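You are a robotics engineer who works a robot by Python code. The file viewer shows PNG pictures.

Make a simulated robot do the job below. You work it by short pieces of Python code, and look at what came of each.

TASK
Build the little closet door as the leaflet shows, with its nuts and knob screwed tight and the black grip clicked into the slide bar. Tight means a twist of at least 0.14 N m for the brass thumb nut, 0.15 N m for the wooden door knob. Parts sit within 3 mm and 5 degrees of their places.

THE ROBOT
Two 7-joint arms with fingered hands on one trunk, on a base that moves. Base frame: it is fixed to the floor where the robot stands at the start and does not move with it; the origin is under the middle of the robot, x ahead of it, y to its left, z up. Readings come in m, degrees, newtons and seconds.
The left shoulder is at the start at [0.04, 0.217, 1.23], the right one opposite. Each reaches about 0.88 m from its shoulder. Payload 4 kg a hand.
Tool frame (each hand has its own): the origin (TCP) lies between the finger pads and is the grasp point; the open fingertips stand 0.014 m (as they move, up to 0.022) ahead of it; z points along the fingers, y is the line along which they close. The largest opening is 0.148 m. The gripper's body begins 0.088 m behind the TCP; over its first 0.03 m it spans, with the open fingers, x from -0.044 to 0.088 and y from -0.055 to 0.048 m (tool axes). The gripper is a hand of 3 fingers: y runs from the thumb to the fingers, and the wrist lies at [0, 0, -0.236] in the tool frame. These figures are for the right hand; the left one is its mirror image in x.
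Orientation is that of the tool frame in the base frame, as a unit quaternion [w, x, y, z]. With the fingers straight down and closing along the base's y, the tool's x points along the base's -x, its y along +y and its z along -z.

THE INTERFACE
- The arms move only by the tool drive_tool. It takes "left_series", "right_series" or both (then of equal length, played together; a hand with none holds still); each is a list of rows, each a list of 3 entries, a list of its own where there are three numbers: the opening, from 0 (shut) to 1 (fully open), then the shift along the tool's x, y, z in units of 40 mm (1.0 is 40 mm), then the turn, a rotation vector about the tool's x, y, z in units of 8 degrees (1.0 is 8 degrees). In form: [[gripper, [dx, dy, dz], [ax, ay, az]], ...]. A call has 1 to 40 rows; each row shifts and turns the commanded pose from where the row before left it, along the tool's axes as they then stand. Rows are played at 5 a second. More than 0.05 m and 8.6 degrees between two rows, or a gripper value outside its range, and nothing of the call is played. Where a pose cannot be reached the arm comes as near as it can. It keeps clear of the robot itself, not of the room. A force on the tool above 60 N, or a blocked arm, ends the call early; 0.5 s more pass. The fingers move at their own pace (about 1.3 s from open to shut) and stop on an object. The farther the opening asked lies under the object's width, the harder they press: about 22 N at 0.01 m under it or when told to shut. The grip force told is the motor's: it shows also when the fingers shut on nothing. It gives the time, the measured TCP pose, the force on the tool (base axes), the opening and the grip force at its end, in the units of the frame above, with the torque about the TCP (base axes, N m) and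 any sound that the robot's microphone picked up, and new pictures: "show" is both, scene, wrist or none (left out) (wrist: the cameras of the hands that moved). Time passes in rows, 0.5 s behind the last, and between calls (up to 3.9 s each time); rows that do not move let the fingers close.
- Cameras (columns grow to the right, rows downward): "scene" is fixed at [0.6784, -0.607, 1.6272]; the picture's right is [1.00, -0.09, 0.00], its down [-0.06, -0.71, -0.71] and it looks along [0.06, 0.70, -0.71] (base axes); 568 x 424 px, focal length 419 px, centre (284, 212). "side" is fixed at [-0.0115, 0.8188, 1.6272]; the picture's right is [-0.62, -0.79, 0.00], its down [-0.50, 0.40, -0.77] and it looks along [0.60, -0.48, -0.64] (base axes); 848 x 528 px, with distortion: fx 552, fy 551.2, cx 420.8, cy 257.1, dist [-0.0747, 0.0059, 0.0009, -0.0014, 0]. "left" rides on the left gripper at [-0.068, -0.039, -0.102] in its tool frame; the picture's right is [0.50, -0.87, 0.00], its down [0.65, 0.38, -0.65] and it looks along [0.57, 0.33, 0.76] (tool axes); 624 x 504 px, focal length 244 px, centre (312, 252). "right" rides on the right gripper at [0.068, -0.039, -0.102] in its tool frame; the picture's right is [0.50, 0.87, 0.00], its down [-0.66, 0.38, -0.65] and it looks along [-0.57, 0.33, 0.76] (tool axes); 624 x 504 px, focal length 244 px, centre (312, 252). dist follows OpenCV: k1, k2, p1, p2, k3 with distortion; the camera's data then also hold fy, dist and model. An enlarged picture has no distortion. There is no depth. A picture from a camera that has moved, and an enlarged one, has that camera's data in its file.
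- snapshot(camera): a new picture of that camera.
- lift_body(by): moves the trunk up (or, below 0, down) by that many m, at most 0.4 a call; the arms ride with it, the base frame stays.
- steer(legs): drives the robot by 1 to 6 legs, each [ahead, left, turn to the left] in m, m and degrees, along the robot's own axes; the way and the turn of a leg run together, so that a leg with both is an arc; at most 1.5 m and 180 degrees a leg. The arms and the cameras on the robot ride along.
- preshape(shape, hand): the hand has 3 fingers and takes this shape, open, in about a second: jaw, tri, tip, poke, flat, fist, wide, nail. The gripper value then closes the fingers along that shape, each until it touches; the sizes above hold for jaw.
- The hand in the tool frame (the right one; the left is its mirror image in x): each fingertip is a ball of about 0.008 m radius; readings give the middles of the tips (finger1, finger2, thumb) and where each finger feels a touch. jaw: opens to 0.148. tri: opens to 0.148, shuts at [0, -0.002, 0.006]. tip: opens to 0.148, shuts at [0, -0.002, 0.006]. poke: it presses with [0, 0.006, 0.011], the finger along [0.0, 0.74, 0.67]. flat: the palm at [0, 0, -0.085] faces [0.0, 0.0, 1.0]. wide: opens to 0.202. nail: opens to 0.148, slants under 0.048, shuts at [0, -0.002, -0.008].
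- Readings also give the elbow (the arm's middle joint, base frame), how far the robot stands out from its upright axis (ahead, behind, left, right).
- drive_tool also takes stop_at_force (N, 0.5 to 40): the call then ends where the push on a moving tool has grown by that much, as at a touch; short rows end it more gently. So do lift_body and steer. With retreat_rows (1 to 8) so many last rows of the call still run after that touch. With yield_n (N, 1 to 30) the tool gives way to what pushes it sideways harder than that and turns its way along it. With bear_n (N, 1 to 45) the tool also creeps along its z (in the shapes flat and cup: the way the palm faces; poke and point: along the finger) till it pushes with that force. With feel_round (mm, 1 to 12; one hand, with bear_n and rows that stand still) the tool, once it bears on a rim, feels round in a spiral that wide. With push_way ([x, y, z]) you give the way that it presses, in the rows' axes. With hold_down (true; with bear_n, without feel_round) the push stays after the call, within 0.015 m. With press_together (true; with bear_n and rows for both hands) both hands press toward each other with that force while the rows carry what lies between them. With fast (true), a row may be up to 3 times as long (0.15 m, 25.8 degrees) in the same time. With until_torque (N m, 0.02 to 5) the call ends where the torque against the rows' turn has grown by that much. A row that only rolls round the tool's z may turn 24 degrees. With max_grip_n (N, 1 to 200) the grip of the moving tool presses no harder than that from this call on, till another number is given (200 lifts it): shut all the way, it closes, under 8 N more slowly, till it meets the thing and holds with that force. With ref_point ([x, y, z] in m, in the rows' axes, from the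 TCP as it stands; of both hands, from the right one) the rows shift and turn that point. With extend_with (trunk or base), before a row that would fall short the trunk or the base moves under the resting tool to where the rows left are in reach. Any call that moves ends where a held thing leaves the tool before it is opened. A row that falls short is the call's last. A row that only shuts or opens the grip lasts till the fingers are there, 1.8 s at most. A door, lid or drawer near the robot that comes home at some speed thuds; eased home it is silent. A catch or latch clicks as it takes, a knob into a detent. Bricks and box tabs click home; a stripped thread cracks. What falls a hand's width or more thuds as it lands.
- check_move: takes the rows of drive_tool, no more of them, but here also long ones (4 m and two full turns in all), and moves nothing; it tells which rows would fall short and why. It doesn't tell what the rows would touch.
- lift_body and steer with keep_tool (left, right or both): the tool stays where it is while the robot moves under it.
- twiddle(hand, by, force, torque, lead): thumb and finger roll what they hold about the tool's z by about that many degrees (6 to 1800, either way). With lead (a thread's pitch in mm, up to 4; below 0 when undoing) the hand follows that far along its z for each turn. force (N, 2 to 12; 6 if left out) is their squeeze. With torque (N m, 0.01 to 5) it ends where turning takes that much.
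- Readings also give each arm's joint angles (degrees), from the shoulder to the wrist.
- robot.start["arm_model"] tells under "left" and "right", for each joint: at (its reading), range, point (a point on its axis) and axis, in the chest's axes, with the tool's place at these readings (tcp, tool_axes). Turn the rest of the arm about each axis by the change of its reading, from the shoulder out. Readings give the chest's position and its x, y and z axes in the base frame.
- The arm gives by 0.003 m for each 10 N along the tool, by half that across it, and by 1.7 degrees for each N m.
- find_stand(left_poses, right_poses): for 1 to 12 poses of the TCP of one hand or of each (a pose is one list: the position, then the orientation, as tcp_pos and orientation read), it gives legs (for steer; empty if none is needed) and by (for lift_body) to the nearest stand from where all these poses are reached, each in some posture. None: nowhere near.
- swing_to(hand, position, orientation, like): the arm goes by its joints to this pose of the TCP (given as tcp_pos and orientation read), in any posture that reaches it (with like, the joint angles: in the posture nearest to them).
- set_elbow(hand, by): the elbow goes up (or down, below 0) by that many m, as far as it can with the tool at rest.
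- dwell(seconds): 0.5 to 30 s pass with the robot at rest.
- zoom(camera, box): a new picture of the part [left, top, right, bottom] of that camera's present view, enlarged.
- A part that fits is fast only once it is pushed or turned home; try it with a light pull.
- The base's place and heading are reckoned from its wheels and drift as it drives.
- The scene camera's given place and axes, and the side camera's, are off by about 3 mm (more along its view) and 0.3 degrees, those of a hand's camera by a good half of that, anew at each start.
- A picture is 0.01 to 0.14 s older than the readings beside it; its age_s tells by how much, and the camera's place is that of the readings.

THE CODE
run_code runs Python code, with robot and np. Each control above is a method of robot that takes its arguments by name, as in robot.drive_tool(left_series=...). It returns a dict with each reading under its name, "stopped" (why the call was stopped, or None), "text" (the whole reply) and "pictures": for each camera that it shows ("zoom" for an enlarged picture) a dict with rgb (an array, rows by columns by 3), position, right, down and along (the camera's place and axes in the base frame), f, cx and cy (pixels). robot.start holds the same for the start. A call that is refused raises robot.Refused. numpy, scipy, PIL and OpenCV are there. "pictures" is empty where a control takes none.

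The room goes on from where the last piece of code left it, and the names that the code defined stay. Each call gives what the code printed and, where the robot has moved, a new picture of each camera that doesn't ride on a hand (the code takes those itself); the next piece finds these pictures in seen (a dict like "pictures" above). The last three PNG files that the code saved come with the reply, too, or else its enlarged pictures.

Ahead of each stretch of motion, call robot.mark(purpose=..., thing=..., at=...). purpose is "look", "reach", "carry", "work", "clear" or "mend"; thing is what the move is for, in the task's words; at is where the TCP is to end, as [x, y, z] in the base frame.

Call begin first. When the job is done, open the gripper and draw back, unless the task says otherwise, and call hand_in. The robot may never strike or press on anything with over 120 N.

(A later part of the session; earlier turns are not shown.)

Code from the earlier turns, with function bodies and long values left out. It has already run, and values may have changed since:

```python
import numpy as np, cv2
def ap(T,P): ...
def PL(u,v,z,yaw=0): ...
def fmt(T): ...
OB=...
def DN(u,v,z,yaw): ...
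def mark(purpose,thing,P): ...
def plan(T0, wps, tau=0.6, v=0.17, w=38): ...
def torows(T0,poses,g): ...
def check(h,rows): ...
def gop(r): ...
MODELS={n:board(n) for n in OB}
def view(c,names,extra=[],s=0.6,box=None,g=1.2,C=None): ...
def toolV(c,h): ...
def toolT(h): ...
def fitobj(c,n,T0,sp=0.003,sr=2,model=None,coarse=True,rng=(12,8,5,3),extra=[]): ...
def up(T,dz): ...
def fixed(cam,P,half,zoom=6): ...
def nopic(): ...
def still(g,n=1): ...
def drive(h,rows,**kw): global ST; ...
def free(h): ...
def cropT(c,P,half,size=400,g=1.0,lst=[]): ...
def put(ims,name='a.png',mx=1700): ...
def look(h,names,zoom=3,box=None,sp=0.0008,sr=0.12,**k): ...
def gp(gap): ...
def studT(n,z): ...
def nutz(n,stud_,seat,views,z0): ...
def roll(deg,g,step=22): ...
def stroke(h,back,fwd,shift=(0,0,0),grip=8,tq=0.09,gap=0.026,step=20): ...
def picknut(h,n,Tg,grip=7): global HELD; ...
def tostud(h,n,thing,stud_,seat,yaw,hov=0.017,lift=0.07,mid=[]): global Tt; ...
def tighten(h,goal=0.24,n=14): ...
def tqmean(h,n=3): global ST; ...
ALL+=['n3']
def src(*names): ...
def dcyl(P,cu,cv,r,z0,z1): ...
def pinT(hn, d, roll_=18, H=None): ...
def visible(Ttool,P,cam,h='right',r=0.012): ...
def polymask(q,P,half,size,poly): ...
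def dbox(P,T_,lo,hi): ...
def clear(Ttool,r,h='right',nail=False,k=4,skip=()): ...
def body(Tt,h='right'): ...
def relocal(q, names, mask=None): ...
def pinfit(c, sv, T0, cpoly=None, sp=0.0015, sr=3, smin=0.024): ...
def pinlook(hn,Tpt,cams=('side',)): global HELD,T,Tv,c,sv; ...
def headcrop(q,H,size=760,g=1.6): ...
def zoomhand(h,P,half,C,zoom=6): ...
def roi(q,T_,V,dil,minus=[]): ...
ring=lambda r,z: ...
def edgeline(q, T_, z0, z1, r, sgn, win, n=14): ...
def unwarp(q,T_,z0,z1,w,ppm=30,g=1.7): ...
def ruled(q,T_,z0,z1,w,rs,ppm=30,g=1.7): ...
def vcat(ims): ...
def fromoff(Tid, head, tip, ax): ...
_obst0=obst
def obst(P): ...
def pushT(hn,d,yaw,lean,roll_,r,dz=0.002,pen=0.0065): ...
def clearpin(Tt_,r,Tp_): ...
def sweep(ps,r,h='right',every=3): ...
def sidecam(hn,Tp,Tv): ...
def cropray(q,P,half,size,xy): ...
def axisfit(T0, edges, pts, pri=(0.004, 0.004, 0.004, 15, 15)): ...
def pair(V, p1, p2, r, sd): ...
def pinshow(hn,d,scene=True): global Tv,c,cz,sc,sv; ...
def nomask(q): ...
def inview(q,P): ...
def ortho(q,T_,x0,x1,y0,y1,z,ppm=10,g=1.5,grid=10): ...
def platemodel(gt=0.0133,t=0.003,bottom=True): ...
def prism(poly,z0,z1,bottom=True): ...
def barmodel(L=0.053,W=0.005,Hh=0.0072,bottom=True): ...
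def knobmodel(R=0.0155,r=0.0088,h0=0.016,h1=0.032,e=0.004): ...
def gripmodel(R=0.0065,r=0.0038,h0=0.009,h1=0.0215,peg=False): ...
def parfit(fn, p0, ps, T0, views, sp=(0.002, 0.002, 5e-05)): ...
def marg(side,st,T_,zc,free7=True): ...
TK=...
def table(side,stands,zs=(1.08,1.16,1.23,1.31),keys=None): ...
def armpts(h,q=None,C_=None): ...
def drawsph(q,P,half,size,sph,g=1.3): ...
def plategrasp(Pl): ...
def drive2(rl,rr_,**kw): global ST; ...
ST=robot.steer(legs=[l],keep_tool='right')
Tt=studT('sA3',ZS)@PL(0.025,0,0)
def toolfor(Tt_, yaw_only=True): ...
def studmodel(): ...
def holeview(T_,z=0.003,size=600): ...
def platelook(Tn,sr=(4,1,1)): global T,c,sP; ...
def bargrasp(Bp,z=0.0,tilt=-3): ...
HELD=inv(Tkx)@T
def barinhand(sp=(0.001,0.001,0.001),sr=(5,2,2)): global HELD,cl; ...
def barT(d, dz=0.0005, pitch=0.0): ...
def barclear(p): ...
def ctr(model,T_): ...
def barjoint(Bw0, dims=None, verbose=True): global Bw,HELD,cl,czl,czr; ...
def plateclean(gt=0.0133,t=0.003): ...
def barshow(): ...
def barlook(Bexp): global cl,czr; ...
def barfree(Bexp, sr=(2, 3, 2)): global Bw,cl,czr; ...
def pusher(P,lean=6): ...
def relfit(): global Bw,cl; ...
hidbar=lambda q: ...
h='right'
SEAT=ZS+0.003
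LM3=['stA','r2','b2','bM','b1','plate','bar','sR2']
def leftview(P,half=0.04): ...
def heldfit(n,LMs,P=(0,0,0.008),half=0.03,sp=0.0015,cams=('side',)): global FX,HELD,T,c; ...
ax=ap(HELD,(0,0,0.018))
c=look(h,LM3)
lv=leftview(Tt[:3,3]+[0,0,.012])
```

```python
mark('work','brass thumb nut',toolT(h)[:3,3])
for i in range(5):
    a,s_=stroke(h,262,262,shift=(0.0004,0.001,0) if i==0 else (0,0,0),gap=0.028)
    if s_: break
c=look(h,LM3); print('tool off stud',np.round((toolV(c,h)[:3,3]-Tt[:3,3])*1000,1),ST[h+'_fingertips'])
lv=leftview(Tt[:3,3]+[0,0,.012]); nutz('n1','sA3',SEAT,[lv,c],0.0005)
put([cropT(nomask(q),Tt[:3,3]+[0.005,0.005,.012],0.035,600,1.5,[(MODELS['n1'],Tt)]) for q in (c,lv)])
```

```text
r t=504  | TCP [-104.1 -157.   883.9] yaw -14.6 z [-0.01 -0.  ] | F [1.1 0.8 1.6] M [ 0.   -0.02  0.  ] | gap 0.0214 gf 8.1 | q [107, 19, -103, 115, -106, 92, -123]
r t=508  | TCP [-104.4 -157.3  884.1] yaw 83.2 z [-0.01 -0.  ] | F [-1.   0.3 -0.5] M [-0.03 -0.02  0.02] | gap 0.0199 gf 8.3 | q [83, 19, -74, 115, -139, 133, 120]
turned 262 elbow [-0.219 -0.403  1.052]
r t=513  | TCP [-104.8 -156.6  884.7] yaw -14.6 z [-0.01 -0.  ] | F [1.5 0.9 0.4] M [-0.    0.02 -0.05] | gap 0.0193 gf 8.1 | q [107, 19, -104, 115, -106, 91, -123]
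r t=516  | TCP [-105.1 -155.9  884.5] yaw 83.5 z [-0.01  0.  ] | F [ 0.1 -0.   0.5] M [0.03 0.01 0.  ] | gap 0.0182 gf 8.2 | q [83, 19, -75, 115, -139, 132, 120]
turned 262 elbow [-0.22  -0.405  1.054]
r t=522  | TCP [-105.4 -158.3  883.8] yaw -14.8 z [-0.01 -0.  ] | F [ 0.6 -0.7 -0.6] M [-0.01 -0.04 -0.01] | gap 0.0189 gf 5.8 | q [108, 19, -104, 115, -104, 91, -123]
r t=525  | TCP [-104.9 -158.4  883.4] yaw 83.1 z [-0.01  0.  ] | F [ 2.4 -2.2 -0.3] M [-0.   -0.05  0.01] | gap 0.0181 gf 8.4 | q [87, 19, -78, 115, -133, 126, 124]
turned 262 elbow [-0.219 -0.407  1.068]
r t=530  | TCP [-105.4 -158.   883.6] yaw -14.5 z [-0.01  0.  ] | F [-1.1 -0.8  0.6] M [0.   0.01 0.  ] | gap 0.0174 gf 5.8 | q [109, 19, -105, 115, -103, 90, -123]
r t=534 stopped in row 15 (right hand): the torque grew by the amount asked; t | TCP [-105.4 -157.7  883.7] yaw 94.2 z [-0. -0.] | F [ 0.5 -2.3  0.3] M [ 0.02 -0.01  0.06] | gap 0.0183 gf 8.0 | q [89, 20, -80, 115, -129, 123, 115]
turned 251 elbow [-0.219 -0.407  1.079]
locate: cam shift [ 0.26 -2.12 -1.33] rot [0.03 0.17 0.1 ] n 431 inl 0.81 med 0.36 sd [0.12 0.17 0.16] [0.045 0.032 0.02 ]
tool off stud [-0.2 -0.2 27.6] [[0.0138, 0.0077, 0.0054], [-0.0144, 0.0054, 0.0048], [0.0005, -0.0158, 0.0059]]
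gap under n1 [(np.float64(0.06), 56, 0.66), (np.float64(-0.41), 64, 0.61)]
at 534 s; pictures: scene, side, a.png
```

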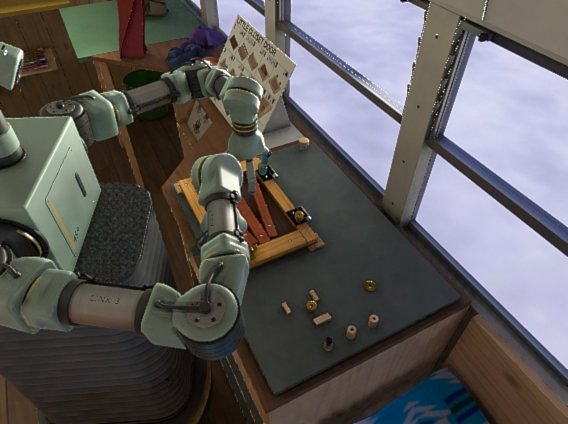

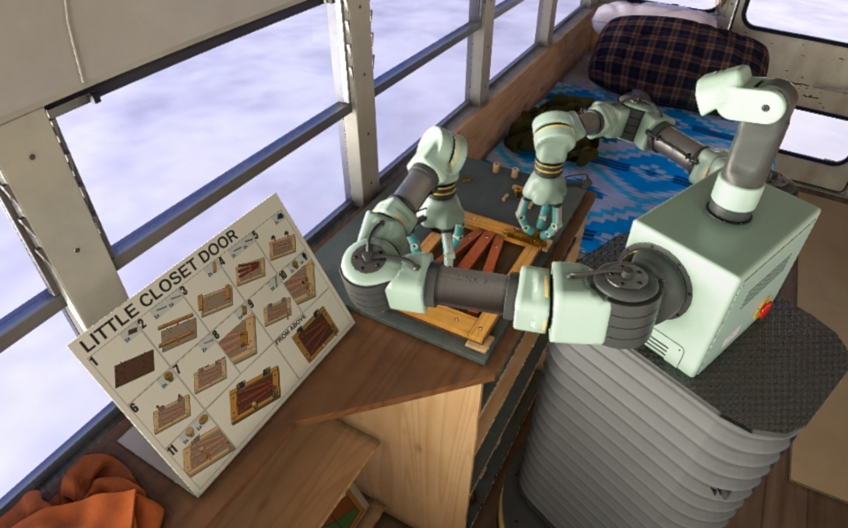

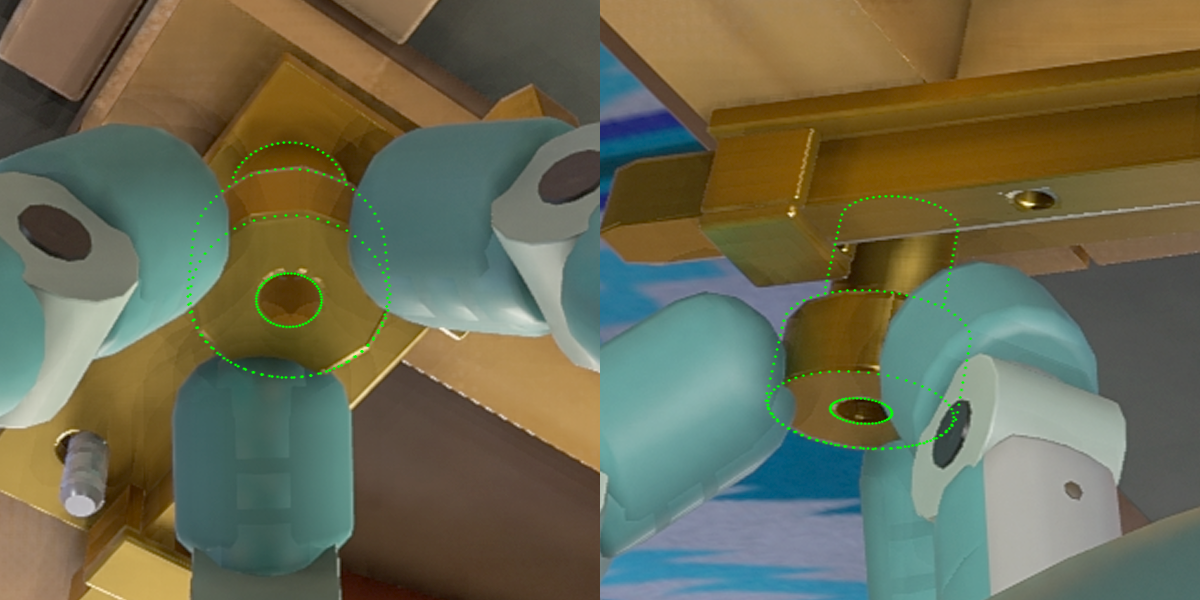

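```python
def regrip(h,back,shift,gap=0.028,grip=8):
    T0=toolT(h); dlt=T0[:3,:3].T@np.array(shift,float); g=gp(gap); r_=roll(-back,g,23)
    for row in r_: row[1]=[0,0,float(dlt[2]/0.04/len(r_))]
    first=[[g,[0,0,0],[0,0,0]]]+([[g,[float(dlt[0]/0.04),float(dlt[1]/0.04),0],[0,0,0]]] if np.any(shift[:2]) else [])
    drive(h,first+r_+still(0.0),max_grip_n=grip)
VERB=True
regrip(h,44,(0,0,-0.002)); tighten(h,goal=0.235); print(ST[h+'_fingertips'],'mean torque %.3f'%tqmean(h)); print(ST['text'][-400:])
c=look(h,LM3); print('tool off stud',np.round((toolV(c,h)[:3,3]-Tt[:3,3])*1000,1))
lv=leftview(Tt[:3,3]+[0,0,.012]); put([cropT(nomask(q),Tt[:3,3]+[0.005,0.005,.012],0.035,600,1.5,[(MODELS['n1'],Tt)]) for q in (c,lv)])
```

```text
r t=537  | TCP [-104.9 -157.1  882.6] yaw 138.0 z [-0.   -0.01] | F [ 1.6 -0.4  0.6] M [-0.02 -0.    0.  ] | gap 0.0167 gf 6.0 | q [94, 20, -86, 115, -122, 114, 76]
    right_touch: [[0.0092, 0.0066, 0.0066], [-0.0089, 0.0061, 0.007], [0.0022, -0.0114, 0.0053]]
r t=538  | TCP [-104.6 -156.9  882.1] yaw 138.1 z [-0.   -0.01] | F [ 2.1 -0.  -0.3] M [-0.03 -0.02  0.05] | gap 0.0161 gf 21.4 | q [94, 20, -86, 115, -122, 114, 76]
    right_touch: [[0.0095, 0.0066, 0.0067], [-0.009, 0.0048, 0.0045], [0.0012, -0.0099, 0.0049]]
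r t=542  | TCP [-107.7 -158.1  882.1] yaw 96.9 z [-0.01 -0.  ] | F [-3.6 -2.6 -0.1] M [ 0.   -0.02  0.27] | gap 0.0161 gf 21.9 | q [90, 20, -81, 115, -128, 122, 114]
    right_touch: [[0.008, 0.0064, 0.0047], [-0.0111, 0.0068, 0.0061], [-0.0004, -0.0089, 0.0055]]
torque -0.0 0.05 -> 0.27 turned 41
torque samples [0.27 0.31 0.32 0.22]
[[0.0119, 0.0051, 0.0048], [-0.0139, 0.009, 0.0048], [0.0005, -0.0141, 0.0051]] mean torque 0.280
 0.0064], [-0.001, -0.0086, 0.0051]]
right_joint angles: [89.7, 19.8, -81.3, 115.1, -128.1, 121.7, 113.5]
right_elbow: [0.5953, -0.2836, 1.0809]
trunk travel left (down, up): [-0.247, 0.258]
robot x, y, heading: [0.202, 0.0317, -0.5]
stands out: [0.521, 0.276, 0.521, 0.373]
chest position: [0.2081, 0.0315, 1.0776]
chest axes: [[1.0, -0.0047, -0.0041], [0.0047, 1.0, 0.0001], [0.0041, -0.0002, 1.0]]
locate: cam shift [ 0.23 -1.66 -1.14] rot [0.09 0.28 0.14] n 368 inl 0.82 med 0.41 sd [0.13 0.18 0.19] [0.049 0.032 0.025]
tool off stud [-3.  -1.6 24.9]
at 543 s; pictures: scene, side, a.png
```

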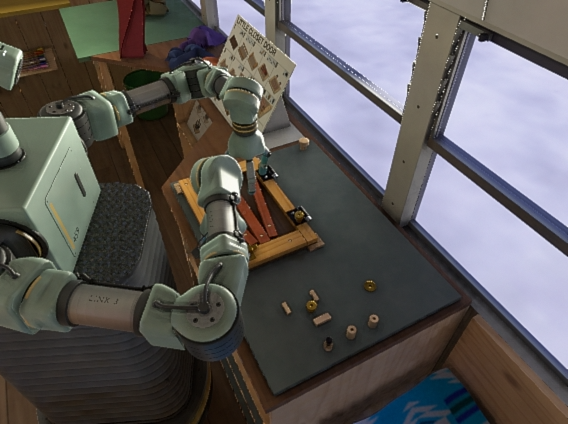

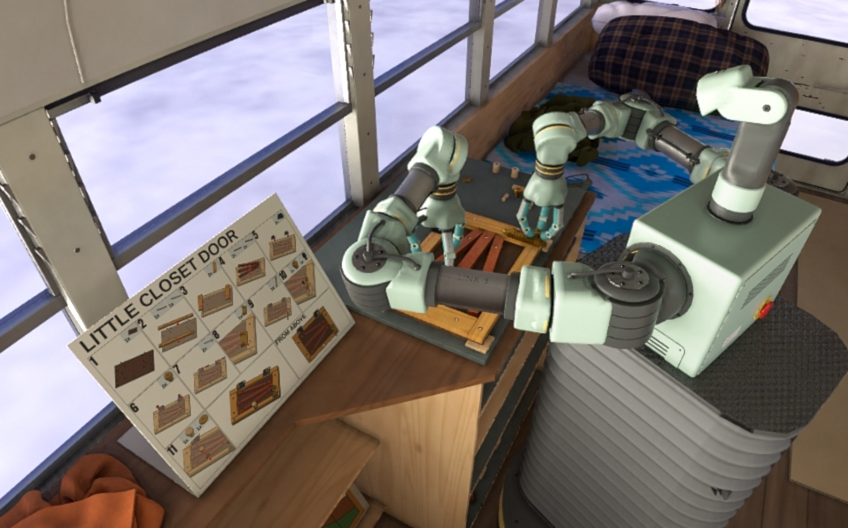

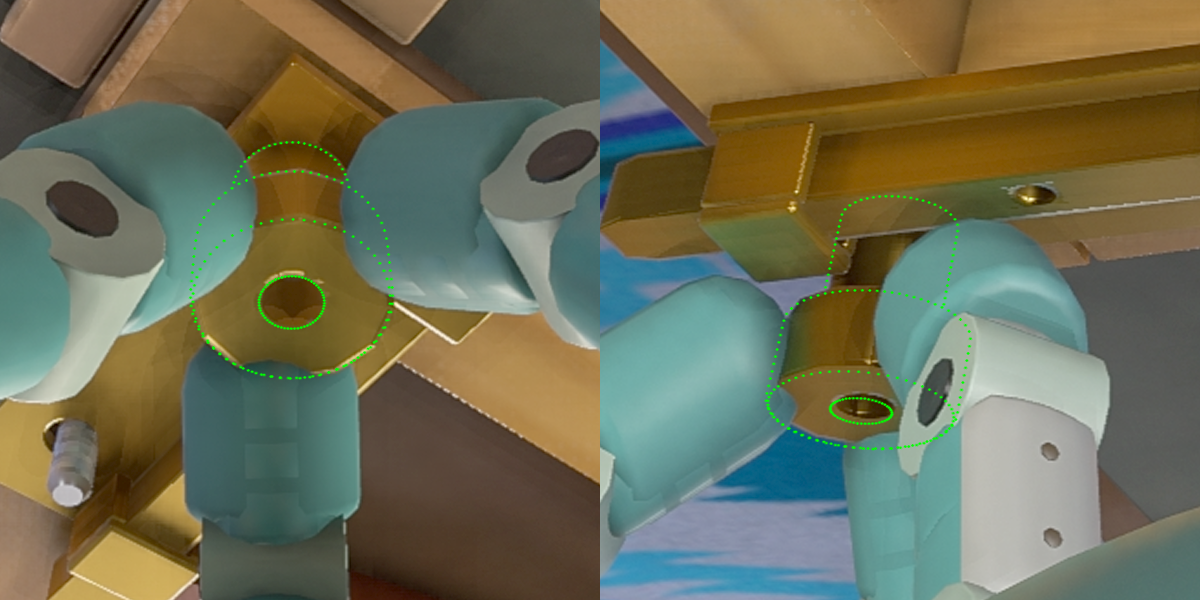

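```python
import inspect
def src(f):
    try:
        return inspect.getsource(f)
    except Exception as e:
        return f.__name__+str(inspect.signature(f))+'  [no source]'
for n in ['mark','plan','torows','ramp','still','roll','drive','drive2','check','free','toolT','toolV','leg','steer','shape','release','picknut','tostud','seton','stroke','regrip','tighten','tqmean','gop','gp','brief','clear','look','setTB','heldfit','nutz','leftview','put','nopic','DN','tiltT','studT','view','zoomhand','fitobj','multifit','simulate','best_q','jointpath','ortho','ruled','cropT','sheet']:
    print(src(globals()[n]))
```

```text
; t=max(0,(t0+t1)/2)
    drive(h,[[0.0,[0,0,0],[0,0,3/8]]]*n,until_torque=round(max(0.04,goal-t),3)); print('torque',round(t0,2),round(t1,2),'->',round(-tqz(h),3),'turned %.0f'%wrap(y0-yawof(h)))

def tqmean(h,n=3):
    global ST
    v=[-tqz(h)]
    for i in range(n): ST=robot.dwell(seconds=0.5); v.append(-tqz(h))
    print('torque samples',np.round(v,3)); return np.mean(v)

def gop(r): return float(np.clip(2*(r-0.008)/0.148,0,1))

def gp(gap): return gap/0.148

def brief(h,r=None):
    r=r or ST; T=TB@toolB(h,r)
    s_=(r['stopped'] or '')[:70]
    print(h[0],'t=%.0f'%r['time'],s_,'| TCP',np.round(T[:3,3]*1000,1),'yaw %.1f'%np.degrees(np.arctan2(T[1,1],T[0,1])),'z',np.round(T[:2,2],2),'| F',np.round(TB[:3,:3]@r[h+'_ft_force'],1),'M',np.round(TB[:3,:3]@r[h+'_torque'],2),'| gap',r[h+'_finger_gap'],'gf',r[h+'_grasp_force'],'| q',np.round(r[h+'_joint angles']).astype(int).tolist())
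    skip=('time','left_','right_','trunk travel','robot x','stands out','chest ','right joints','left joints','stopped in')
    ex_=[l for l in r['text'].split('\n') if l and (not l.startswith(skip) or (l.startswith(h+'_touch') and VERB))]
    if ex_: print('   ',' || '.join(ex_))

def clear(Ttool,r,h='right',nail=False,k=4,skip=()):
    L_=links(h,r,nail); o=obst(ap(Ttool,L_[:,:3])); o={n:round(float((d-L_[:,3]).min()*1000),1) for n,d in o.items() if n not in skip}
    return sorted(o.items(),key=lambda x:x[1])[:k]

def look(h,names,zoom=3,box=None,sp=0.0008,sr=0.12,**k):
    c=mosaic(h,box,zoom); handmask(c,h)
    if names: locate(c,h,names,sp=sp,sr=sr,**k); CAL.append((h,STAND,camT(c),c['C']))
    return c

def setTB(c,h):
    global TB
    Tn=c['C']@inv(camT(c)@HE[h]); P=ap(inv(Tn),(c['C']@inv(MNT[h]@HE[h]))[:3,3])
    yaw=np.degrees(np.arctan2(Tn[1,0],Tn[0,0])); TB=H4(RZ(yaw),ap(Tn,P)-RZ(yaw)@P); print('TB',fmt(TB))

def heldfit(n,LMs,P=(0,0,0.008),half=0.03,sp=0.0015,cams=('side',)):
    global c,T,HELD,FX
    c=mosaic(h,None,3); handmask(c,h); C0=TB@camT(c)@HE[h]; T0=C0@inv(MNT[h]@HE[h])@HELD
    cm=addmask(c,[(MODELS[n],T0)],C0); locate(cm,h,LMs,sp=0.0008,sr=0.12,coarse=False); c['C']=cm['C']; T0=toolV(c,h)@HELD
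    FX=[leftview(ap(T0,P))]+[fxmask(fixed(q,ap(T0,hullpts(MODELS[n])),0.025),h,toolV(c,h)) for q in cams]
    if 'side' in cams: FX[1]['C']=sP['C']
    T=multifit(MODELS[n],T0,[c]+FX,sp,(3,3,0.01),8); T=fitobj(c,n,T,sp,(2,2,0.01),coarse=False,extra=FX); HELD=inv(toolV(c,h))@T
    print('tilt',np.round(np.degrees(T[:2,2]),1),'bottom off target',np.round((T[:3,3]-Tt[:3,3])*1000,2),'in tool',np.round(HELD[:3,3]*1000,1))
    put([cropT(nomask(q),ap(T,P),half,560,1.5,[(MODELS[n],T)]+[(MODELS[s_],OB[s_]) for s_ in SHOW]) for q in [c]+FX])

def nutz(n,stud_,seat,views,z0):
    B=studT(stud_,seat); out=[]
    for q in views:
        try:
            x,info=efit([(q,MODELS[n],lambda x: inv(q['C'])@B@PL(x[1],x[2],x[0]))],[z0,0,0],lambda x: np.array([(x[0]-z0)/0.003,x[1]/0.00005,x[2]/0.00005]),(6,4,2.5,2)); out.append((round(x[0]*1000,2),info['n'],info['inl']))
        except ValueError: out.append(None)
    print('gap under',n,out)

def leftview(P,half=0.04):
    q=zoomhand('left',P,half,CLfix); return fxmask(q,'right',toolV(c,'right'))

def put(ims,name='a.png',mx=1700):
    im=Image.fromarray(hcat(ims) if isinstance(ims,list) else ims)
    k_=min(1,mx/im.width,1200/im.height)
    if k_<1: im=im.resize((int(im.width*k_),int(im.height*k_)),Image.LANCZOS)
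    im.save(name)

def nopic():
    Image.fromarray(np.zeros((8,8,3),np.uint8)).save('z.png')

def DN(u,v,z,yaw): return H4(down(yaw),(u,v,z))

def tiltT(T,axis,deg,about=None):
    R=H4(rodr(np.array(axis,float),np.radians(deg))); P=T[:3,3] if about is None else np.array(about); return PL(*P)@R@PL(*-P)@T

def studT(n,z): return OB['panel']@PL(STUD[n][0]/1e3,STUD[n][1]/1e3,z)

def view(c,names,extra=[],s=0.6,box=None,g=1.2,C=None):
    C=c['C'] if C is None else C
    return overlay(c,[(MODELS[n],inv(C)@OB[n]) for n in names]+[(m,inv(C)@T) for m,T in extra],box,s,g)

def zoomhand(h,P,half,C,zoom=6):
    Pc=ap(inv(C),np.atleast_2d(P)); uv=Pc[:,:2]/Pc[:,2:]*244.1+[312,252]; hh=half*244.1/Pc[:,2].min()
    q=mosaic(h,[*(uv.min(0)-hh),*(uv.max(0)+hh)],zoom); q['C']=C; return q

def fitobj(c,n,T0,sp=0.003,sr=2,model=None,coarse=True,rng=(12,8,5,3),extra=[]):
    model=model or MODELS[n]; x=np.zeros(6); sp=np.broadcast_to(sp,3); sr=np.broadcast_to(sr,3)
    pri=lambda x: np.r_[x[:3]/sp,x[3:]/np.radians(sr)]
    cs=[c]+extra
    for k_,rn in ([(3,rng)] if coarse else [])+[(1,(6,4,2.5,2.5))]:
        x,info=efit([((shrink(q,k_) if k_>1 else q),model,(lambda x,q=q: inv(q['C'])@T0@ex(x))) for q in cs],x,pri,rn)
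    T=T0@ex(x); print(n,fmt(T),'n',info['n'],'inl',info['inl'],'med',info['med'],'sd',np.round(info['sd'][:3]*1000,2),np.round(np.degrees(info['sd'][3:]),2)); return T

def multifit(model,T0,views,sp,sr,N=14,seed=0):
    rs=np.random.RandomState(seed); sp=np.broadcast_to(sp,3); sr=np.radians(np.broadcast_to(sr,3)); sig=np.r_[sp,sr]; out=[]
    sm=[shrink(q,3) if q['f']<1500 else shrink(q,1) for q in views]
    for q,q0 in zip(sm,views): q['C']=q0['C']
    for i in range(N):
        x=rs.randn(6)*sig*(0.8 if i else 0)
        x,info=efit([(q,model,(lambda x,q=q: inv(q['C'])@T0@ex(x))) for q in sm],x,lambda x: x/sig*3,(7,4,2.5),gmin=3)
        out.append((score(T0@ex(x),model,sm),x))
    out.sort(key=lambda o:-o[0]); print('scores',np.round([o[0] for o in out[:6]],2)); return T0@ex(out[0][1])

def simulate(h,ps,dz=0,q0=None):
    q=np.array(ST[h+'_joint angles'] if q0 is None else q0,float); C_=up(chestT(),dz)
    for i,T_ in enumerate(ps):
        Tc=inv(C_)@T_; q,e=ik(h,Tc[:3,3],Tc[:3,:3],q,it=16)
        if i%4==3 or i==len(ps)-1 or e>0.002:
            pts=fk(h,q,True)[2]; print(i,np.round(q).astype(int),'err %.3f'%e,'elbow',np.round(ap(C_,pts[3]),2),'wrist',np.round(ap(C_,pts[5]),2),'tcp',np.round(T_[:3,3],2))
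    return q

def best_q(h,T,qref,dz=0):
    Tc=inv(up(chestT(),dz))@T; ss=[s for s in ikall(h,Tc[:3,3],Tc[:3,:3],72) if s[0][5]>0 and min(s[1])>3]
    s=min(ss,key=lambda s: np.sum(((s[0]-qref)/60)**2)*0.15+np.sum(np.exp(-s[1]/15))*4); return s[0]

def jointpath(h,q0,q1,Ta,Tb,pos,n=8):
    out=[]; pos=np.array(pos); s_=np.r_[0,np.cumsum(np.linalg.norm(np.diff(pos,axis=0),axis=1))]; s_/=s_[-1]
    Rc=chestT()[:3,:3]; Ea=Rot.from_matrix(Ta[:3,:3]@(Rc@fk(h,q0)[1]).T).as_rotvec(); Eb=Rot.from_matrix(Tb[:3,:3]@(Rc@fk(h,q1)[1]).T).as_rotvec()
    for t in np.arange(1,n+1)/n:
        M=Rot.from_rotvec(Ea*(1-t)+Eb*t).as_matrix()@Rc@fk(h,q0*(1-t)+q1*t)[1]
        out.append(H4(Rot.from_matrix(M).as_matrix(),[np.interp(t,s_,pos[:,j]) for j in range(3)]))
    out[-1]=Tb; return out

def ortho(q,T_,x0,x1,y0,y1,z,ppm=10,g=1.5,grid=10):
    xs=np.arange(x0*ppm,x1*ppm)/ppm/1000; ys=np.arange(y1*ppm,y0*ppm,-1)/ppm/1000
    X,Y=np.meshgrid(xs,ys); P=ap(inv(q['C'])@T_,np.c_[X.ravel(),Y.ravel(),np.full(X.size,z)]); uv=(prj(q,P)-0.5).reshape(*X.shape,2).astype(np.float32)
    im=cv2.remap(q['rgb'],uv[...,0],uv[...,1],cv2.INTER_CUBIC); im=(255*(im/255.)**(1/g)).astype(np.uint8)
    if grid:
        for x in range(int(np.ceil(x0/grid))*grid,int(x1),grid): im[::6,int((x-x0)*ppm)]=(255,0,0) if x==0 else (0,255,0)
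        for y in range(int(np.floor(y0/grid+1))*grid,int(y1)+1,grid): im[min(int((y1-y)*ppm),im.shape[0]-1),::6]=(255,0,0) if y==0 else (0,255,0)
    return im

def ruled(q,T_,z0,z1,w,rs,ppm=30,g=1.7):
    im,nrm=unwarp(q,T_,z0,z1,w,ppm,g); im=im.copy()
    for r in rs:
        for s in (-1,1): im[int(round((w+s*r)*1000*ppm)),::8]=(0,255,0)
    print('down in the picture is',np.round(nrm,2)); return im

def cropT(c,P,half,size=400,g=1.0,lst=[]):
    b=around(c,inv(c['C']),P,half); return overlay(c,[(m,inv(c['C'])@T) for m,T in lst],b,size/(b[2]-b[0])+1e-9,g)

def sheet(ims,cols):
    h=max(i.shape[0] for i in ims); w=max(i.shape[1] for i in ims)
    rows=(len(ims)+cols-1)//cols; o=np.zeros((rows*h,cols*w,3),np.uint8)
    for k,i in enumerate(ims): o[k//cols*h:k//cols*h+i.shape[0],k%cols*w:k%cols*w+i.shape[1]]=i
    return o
at 543 s; pictures: none, as the robot has not moved
```

```python
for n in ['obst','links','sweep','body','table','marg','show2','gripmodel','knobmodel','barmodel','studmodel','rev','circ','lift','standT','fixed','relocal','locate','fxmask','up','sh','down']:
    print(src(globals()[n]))
for k,v in OB.items(): print(k,fmt(v))
print(ALL); print(TK.keys())
```

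```text
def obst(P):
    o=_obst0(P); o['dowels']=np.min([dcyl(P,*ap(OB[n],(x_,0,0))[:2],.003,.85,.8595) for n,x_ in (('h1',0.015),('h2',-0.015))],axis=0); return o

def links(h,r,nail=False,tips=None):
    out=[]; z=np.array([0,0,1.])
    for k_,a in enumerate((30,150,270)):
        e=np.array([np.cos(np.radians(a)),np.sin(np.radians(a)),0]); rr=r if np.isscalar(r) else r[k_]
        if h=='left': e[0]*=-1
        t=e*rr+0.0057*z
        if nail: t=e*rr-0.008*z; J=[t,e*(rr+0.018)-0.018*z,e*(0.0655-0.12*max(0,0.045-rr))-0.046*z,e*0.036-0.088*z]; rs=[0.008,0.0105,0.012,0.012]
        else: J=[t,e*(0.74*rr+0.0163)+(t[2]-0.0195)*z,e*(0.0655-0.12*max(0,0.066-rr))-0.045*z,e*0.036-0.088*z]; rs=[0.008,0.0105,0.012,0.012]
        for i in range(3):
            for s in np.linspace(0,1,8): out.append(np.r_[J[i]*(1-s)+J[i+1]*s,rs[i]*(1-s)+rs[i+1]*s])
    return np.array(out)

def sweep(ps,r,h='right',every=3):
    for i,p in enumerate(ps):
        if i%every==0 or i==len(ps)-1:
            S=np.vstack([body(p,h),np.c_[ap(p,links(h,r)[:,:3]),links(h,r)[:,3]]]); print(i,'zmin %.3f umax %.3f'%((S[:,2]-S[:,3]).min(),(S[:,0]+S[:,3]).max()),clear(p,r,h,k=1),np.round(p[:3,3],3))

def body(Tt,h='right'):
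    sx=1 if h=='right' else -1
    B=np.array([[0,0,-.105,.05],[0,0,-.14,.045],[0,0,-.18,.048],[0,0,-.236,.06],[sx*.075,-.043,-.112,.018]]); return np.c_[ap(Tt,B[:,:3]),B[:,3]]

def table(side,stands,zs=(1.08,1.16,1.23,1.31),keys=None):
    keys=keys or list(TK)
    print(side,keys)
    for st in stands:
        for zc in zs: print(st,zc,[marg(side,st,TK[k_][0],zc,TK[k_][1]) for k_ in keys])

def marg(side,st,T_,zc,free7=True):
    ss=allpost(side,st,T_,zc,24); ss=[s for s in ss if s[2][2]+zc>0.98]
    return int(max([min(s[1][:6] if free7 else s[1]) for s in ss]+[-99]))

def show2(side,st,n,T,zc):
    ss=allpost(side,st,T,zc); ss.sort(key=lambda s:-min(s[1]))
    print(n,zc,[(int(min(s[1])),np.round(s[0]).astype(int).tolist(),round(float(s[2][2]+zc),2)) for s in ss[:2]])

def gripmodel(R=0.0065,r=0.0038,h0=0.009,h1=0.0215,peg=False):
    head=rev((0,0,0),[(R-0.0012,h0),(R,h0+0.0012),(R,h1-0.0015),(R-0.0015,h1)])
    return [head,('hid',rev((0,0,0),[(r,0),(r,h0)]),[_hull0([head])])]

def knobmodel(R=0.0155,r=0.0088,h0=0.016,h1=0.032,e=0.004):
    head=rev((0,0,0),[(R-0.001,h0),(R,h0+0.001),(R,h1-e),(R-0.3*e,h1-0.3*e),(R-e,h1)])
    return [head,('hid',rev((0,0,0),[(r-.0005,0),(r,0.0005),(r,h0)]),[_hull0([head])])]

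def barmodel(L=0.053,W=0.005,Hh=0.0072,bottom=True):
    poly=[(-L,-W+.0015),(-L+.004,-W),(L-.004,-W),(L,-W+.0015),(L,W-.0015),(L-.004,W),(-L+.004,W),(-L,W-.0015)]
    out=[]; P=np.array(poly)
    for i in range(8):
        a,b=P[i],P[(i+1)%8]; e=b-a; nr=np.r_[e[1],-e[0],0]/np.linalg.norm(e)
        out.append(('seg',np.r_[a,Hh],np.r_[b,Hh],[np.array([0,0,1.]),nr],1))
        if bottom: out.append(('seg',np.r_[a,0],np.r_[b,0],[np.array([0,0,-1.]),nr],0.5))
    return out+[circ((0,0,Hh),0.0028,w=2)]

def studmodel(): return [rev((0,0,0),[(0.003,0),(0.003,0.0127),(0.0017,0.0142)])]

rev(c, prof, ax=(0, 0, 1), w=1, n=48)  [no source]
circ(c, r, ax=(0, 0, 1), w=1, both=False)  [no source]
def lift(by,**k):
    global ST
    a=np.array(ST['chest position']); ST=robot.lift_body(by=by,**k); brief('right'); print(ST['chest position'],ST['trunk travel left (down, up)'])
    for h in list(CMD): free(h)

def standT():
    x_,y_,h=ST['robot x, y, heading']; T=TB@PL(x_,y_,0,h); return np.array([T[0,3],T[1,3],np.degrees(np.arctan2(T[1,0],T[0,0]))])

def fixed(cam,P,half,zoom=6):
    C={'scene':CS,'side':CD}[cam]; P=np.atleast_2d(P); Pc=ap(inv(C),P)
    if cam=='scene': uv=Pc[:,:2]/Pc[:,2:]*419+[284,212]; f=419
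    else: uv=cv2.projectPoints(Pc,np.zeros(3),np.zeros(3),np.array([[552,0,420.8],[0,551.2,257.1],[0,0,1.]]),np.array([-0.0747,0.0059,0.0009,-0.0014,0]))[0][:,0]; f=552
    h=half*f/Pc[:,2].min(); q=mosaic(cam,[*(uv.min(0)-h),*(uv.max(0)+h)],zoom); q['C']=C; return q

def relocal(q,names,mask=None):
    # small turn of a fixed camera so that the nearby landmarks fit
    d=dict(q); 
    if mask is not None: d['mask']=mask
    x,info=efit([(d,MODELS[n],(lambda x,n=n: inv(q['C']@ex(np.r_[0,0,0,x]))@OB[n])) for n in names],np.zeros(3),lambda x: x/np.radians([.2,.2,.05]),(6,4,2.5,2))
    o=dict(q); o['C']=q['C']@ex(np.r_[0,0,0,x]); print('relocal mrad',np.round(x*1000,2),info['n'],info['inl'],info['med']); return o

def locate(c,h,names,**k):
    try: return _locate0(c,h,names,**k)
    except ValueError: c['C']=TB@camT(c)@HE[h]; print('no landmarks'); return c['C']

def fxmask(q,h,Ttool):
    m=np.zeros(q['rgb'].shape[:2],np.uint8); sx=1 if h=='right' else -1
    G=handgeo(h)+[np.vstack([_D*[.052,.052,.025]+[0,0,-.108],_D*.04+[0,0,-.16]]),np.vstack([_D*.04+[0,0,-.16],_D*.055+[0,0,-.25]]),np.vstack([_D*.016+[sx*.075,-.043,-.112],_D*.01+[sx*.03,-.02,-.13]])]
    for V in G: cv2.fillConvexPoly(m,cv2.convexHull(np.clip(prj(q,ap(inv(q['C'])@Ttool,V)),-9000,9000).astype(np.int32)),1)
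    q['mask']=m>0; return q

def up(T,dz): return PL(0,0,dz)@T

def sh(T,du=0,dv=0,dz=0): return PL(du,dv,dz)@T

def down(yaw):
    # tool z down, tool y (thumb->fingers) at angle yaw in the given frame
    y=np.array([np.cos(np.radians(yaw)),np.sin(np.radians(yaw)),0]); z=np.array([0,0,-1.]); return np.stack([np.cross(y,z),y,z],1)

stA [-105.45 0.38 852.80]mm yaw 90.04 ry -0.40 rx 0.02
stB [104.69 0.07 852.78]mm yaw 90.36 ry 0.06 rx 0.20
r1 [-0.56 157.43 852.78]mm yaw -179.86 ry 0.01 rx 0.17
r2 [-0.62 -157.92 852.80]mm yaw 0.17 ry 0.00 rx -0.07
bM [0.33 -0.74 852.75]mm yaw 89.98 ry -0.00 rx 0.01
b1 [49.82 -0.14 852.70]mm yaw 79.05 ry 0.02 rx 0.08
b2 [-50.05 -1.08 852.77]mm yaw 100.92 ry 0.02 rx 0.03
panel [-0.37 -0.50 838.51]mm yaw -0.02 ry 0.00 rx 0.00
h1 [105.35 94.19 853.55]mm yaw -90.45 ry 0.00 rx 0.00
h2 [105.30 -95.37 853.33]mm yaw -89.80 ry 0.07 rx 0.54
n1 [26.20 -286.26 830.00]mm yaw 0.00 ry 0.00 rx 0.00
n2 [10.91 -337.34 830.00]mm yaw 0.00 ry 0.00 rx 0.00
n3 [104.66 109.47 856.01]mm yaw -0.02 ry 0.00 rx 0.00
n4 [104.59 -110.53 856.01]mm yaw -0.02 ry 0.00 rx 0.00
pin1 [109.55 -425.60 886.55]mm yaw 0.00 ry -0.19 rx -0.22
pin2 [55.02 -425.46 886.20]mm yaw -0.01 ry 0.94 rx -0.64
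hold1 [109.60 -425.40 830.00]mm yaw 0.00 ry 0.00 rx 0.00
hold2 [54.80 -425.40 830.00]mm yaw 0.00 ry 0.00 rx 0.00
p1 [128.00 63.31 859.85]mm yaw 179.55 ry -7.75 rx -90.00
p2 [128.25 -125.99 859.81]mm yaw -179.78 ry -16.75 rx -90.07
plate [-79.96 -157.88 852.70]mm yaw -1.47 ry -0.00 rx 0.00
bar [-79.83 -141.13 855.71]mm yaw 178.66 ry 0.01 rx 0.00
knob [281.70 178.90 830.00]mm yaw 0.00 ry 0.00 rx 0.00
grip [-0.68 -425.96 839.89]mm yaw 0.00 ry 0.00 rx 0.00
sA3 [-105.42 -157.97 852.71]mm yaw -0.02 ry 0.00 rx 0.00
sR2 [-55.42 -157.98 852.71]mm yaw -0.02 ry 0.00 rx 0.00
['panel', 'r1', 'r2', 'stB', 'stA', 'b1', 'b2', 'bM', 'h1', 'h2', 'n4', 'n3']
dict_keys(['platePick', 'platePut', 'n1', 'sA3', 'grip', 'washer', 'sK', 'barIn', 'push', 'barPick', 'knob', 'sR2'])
at 543 s; pictures: none, as the robot has not moved
```

```python
h='right'; OB['n1']=studT('sA3',SEAT)
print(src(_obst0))
print(MODELS['n2'])
u,v=OB['n2'][:2,3]
for yaw in (115,135,155,175,195): print(yaw,clear(DN(u,v,0.8537,yaw),0.021))
q=fixed('scene',[[0.0,-0.36,0.84]],0.10,4)
put([view(q,['n2','grip'],s=1.0)])
print(fmt(toolT(h)),ST['right_fingertips'])
```

```text
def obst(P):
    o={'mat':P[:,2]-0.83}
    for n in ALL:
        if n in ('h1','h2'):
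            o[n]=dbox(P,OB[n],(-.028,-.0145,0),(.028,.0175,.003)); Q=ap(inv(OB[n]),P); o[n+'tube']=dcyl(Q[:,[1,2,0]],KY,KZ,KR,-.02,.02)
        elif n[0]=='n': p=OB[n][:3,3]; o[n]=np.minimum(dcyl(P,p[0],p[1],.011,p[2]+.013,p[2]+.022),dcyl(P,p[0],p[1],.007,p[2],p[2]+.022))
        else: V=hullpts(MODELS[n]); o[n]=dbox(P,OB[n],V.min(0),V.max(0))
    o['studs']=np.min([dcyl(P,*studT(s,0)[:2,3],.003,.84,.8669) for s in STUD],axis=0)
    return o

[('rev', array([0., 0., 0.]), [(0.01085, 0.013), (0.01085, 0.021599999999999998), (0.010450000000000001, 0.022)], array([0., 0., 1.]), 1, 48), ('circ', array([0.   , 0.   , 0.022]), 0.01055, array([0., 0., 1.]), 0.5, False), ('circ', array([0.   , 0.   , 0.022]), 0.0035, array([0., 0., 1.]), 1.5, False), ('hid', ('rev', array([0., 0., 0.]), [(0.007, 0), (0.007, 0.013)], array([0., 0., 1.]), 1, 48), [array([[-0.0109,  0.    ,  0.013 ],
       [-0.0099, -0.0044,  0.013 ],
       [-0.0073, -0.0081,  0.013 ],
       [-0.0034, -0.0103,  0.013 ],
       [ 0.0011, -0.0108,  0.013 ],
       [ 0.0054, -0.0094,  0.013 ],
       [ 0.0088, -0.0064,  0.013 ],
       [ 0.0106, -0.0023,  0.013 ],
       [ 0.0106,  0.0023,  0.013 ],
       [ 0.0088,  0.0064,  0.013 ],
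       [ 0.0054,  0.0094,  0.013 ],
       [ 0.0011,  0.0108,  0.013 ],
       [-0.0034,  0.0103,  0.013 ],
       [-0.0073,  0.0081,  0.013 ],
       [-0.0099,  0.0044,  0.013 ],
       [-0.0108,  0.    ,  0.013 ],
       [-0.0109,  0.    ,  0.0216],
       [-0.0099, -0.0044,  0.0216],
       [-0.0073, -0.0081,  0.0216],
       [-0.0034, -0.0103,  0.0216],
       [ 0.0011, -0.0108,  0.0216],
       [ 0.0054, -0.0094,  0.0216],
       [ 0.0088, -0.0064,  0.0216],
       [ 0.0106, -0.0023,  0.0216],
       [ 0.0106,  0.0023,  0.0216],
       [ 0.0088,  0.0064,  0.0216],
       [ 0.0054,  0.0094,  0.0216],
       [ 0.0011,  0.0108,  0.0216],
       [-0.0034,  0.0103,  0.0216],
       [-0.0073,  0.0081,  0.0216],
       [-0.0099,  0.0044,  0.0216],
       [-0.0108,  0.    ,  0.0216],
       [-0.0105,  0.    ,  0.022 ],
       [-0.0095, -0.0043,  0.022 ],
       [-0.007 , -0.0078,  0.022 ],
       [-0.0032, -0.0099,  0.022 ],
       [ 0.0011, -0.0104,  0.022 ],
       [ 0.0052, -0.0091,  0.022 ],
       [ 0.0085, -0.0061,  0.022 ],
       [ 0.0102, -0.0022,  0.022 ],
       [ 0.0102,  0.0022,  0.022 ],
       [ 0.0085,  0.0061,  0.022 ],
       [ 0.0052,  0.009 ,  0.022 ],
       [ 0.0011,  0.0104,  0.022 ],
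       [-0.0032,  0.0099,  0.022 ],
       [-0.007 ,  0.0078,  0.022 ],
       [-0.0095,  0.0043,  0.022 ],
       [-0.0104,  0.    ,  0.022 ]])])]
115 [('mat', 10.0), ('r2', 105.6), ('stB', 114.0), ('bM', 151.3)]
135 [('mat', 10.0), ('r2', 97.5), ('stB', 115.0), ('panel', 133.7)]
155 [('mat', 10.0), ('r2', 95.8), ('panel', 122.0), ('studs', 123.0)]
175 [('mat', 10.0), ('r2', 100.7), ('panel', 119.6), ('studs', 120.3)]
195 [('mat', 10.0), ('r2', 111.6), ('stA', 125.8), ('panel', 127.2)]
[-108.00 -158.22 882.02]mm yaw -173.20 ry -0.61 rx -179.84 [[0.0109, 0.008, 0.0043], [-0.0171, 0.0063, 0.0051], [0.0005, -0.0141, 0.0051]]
at 543 s; pictures: a.png
```

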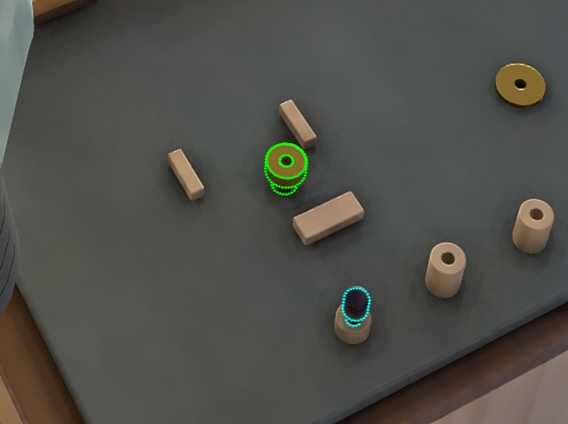

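```python
q=fixed('scene',[[0.01,-0.345,0.84]],0.06,6)
put([ortho(q,PL(u,v,0),-60,60,-60,60,0.830,6),ortho(q,PL(u,v,0),-60,60,-60,60,0.837,6)])
print(np.round(q['C'][:3,3],3))
```

```text
[-0.269 -0.741  1.627]
at 543 s; pictures: a.png
```

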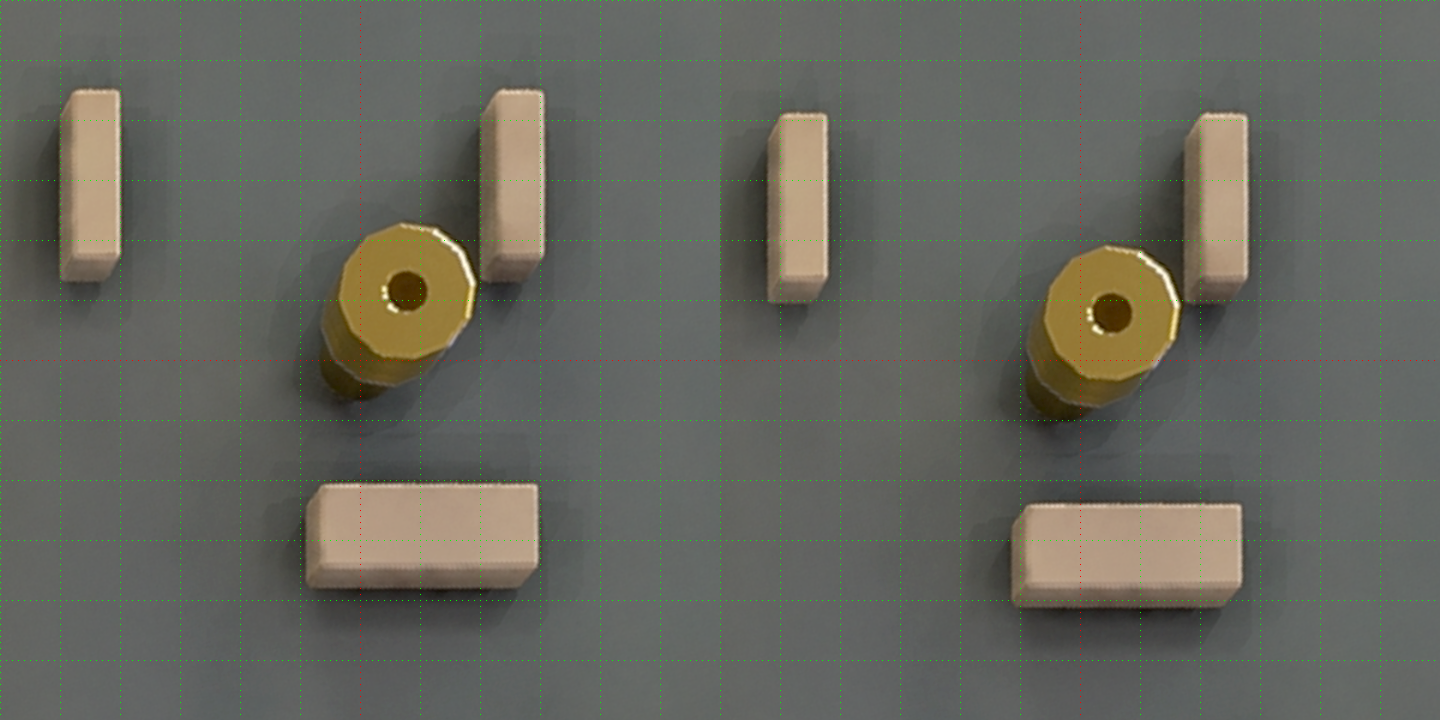

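```python
free(h); T0=toolT(h); g=gop(0.022)
Tg=DN(u,v,0.8537,175)
mark('clear','brass thumb nut',up(T0,0.035)[:3,3])
drive(h,[[g,[0,0,0],[0,0,0]]],max_grip_n=7)
free(h); T0=toolT(h)
ps=plan(T0,[(up(T0,0.035),0.07),DN(u-0.012,v+0.02,0.915,168),(up(Tg,0.022),0.07)]); rows=torows(T0,ps,g); check(h,rows)
mark('reach','brass thumb nut',Tg[:3,3]); drive(h,rows)
SHOW=[]
c=look(h,['panel','r2','stB','stA','h2','n4'])
Tn=fitobj(c,'n2',OB['n2'],(0.002,0.002,0.0003),(0.01,0.01,0.01))
print('tool by vision',fmt(toolV(c,h)),' by joints',fmt(toolT(h)))
put([view(c,['panel','r2','stB','stA'],[(MODELS['n2'],Tn)],0.45),cropT(nomask(c),ap(Tn,(0,0,0.011)),0.03,600,1.4,[(MODELS['n2'],Tn)])])
```

```text
r t=546  | TCP [-108.8 -158.7  881.7] yaw 97.1 z [-0.01 -0.  ] | F [-0.4  0.2 -0.1] M [ 0.    0.01 -0.01] | gap 0.0265 gf 0.1 | q [90, 20, -81, 115, -128, 122, 113]
check: every row is in reach
right fingertips at the last pose, as now bent (base frame): [[0.777, -0.148, 0.872], [0.766, -0.112, 0.871], [0.803, -0.121, 0.872]]
r t=550  | TCP [  11.1 -338.7  876.9] yaw 173.8 z [ 0.01 -0.  ] | F [-0.2  0.2 -0.7] M [-0.   -0.03  0.03] | gap 0.0275 gf 0.0 | q [99, 27, -99, 79, -114, 105, 1]
locate: cam shift [-0.69 -0.13  0.51] rot [0.04 0.06 0.08] n 40 inl 0.65 med 0.77 sd [0.52 0.58 0.75] [0.093 0.096 0.107]
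n2 [8.59 -337.26 830.28]mm yaw -0.00 ry -0.00 rx -0.00 n 151 inl 0.74 med 0.55 sd [0.06 0.12 0.22] [0.01 0.01 0.01]
tool by vision [10.56 -339.25 877.93]mm yaw -96.16 ry -0.16 rx -179.65  by joints [11.46 -339.17 877.33]mm yaw -96.24 ry -0.20 rx -179.59
at 550 s; pictures: scene, side, a.png
```

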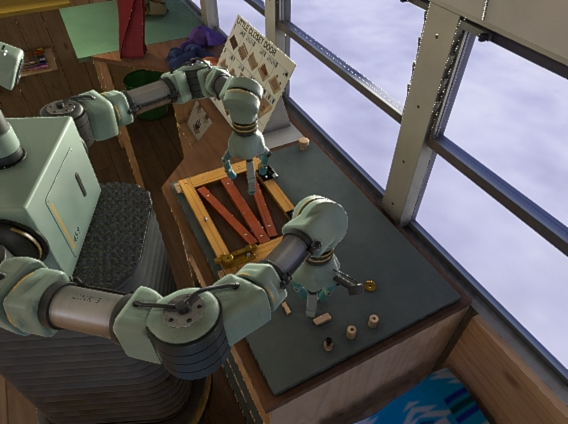

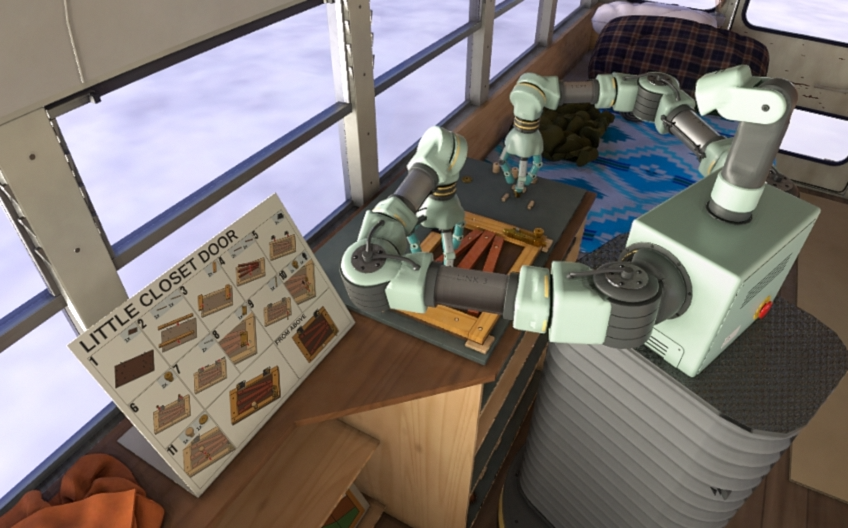

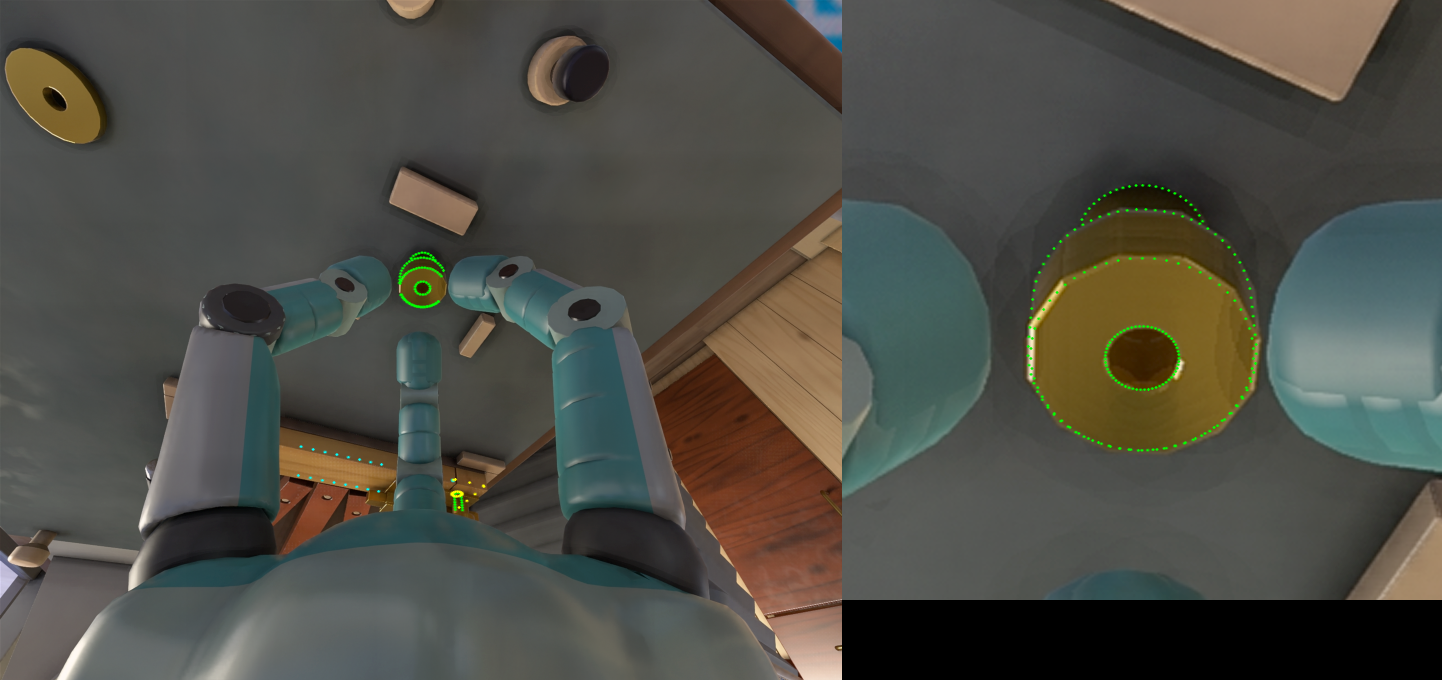

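```python
c_n2=c
picknut(h,'n2',DN(Tn[0,3],Tn[1,3],0.8537,175))
print(ST['right_touch'] if 'right_touch' in ST else '')
assert ST['right_finger_gap']>0.012
tostud(h,'n2','brass thumb nut','sR2',SEAT,335,hov=0.017,lift=0.06)
LM3=['stA','r2','b2','bM','b1','plate','bar','n1']; SHOW=['sR2']; heldfit('n2',LM3)
```

```text
r t=553  | TCP [   8.1 -335.6  852.2] yaw 175.1 z [ 0.01 -0.  ] | F [1.  0.3 0. ] M [-0.04 -0.    0.01] | gap 0.0149 gf 5.3 | q [97, 27, -99, 80, -115, 102, 2]
    right_touch: [[0.0106, 0.0054, 0.0066], [-0.0092, 0.004, 0.0058], [0.0002, -0.0102, 0.0059]]
[[ 0.0149  0.009   0.0068]
 [-0.0142  0.0083  0.0054]
 [-0.0003 -0.0159  0.0062]]
centre [0.0005 0.0007]
[[0.0106, 0.0054, 0.0066], [-0.0092, 0.004, 0.0058], [0.0002, -0.0102, 0.0059]]
r t=559  | TCP [ -56.3 -158.8  896.3] yaw -24.9 z [-0.    0.01] | F [ 0.   0.3 -0.2] M [-0.01 -0.02  0.  ] | gap 0.0146 gf 4.8 | q [108, 16, -102, 103, -103, 95, -123]
    right_touch: [[0.0101, 0.0054, 0.0063], [-0.0093, 0.0044, 0.0063], [0.0, -0.0105, 0.0065]]
[[0.0136, 0.0085, 0.0076], [-0.014, 0.0077, 0.0061], [0.0007, -0.0157, 0.0071]]
locate: cam shift [-0.04 -0.35 -1.85] rot [-0.07  0.03  0.16] n 679 inl 0.62 med 0.74 sd [0.12 0.16 0.1 ] [0.065 0.041 0.02 ]
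scores [0.73 0.73 0.72 0.71 0.71 0.66]
n2 [-55.14 -158.40 874.00]mm yaw -114.84 ry -0.82 rx 1.90 n 121 inl 0.8 med 0.4 sd [0.1  0.07 0.08] [0.25 0.26 0.01]
tilt [-1.4  1.5] bottom off target [ 0.28 -0.42 18.29] in tool [ 0.7  0.3 20.5]
at 559 s; pictures: scene, side, a.png
```

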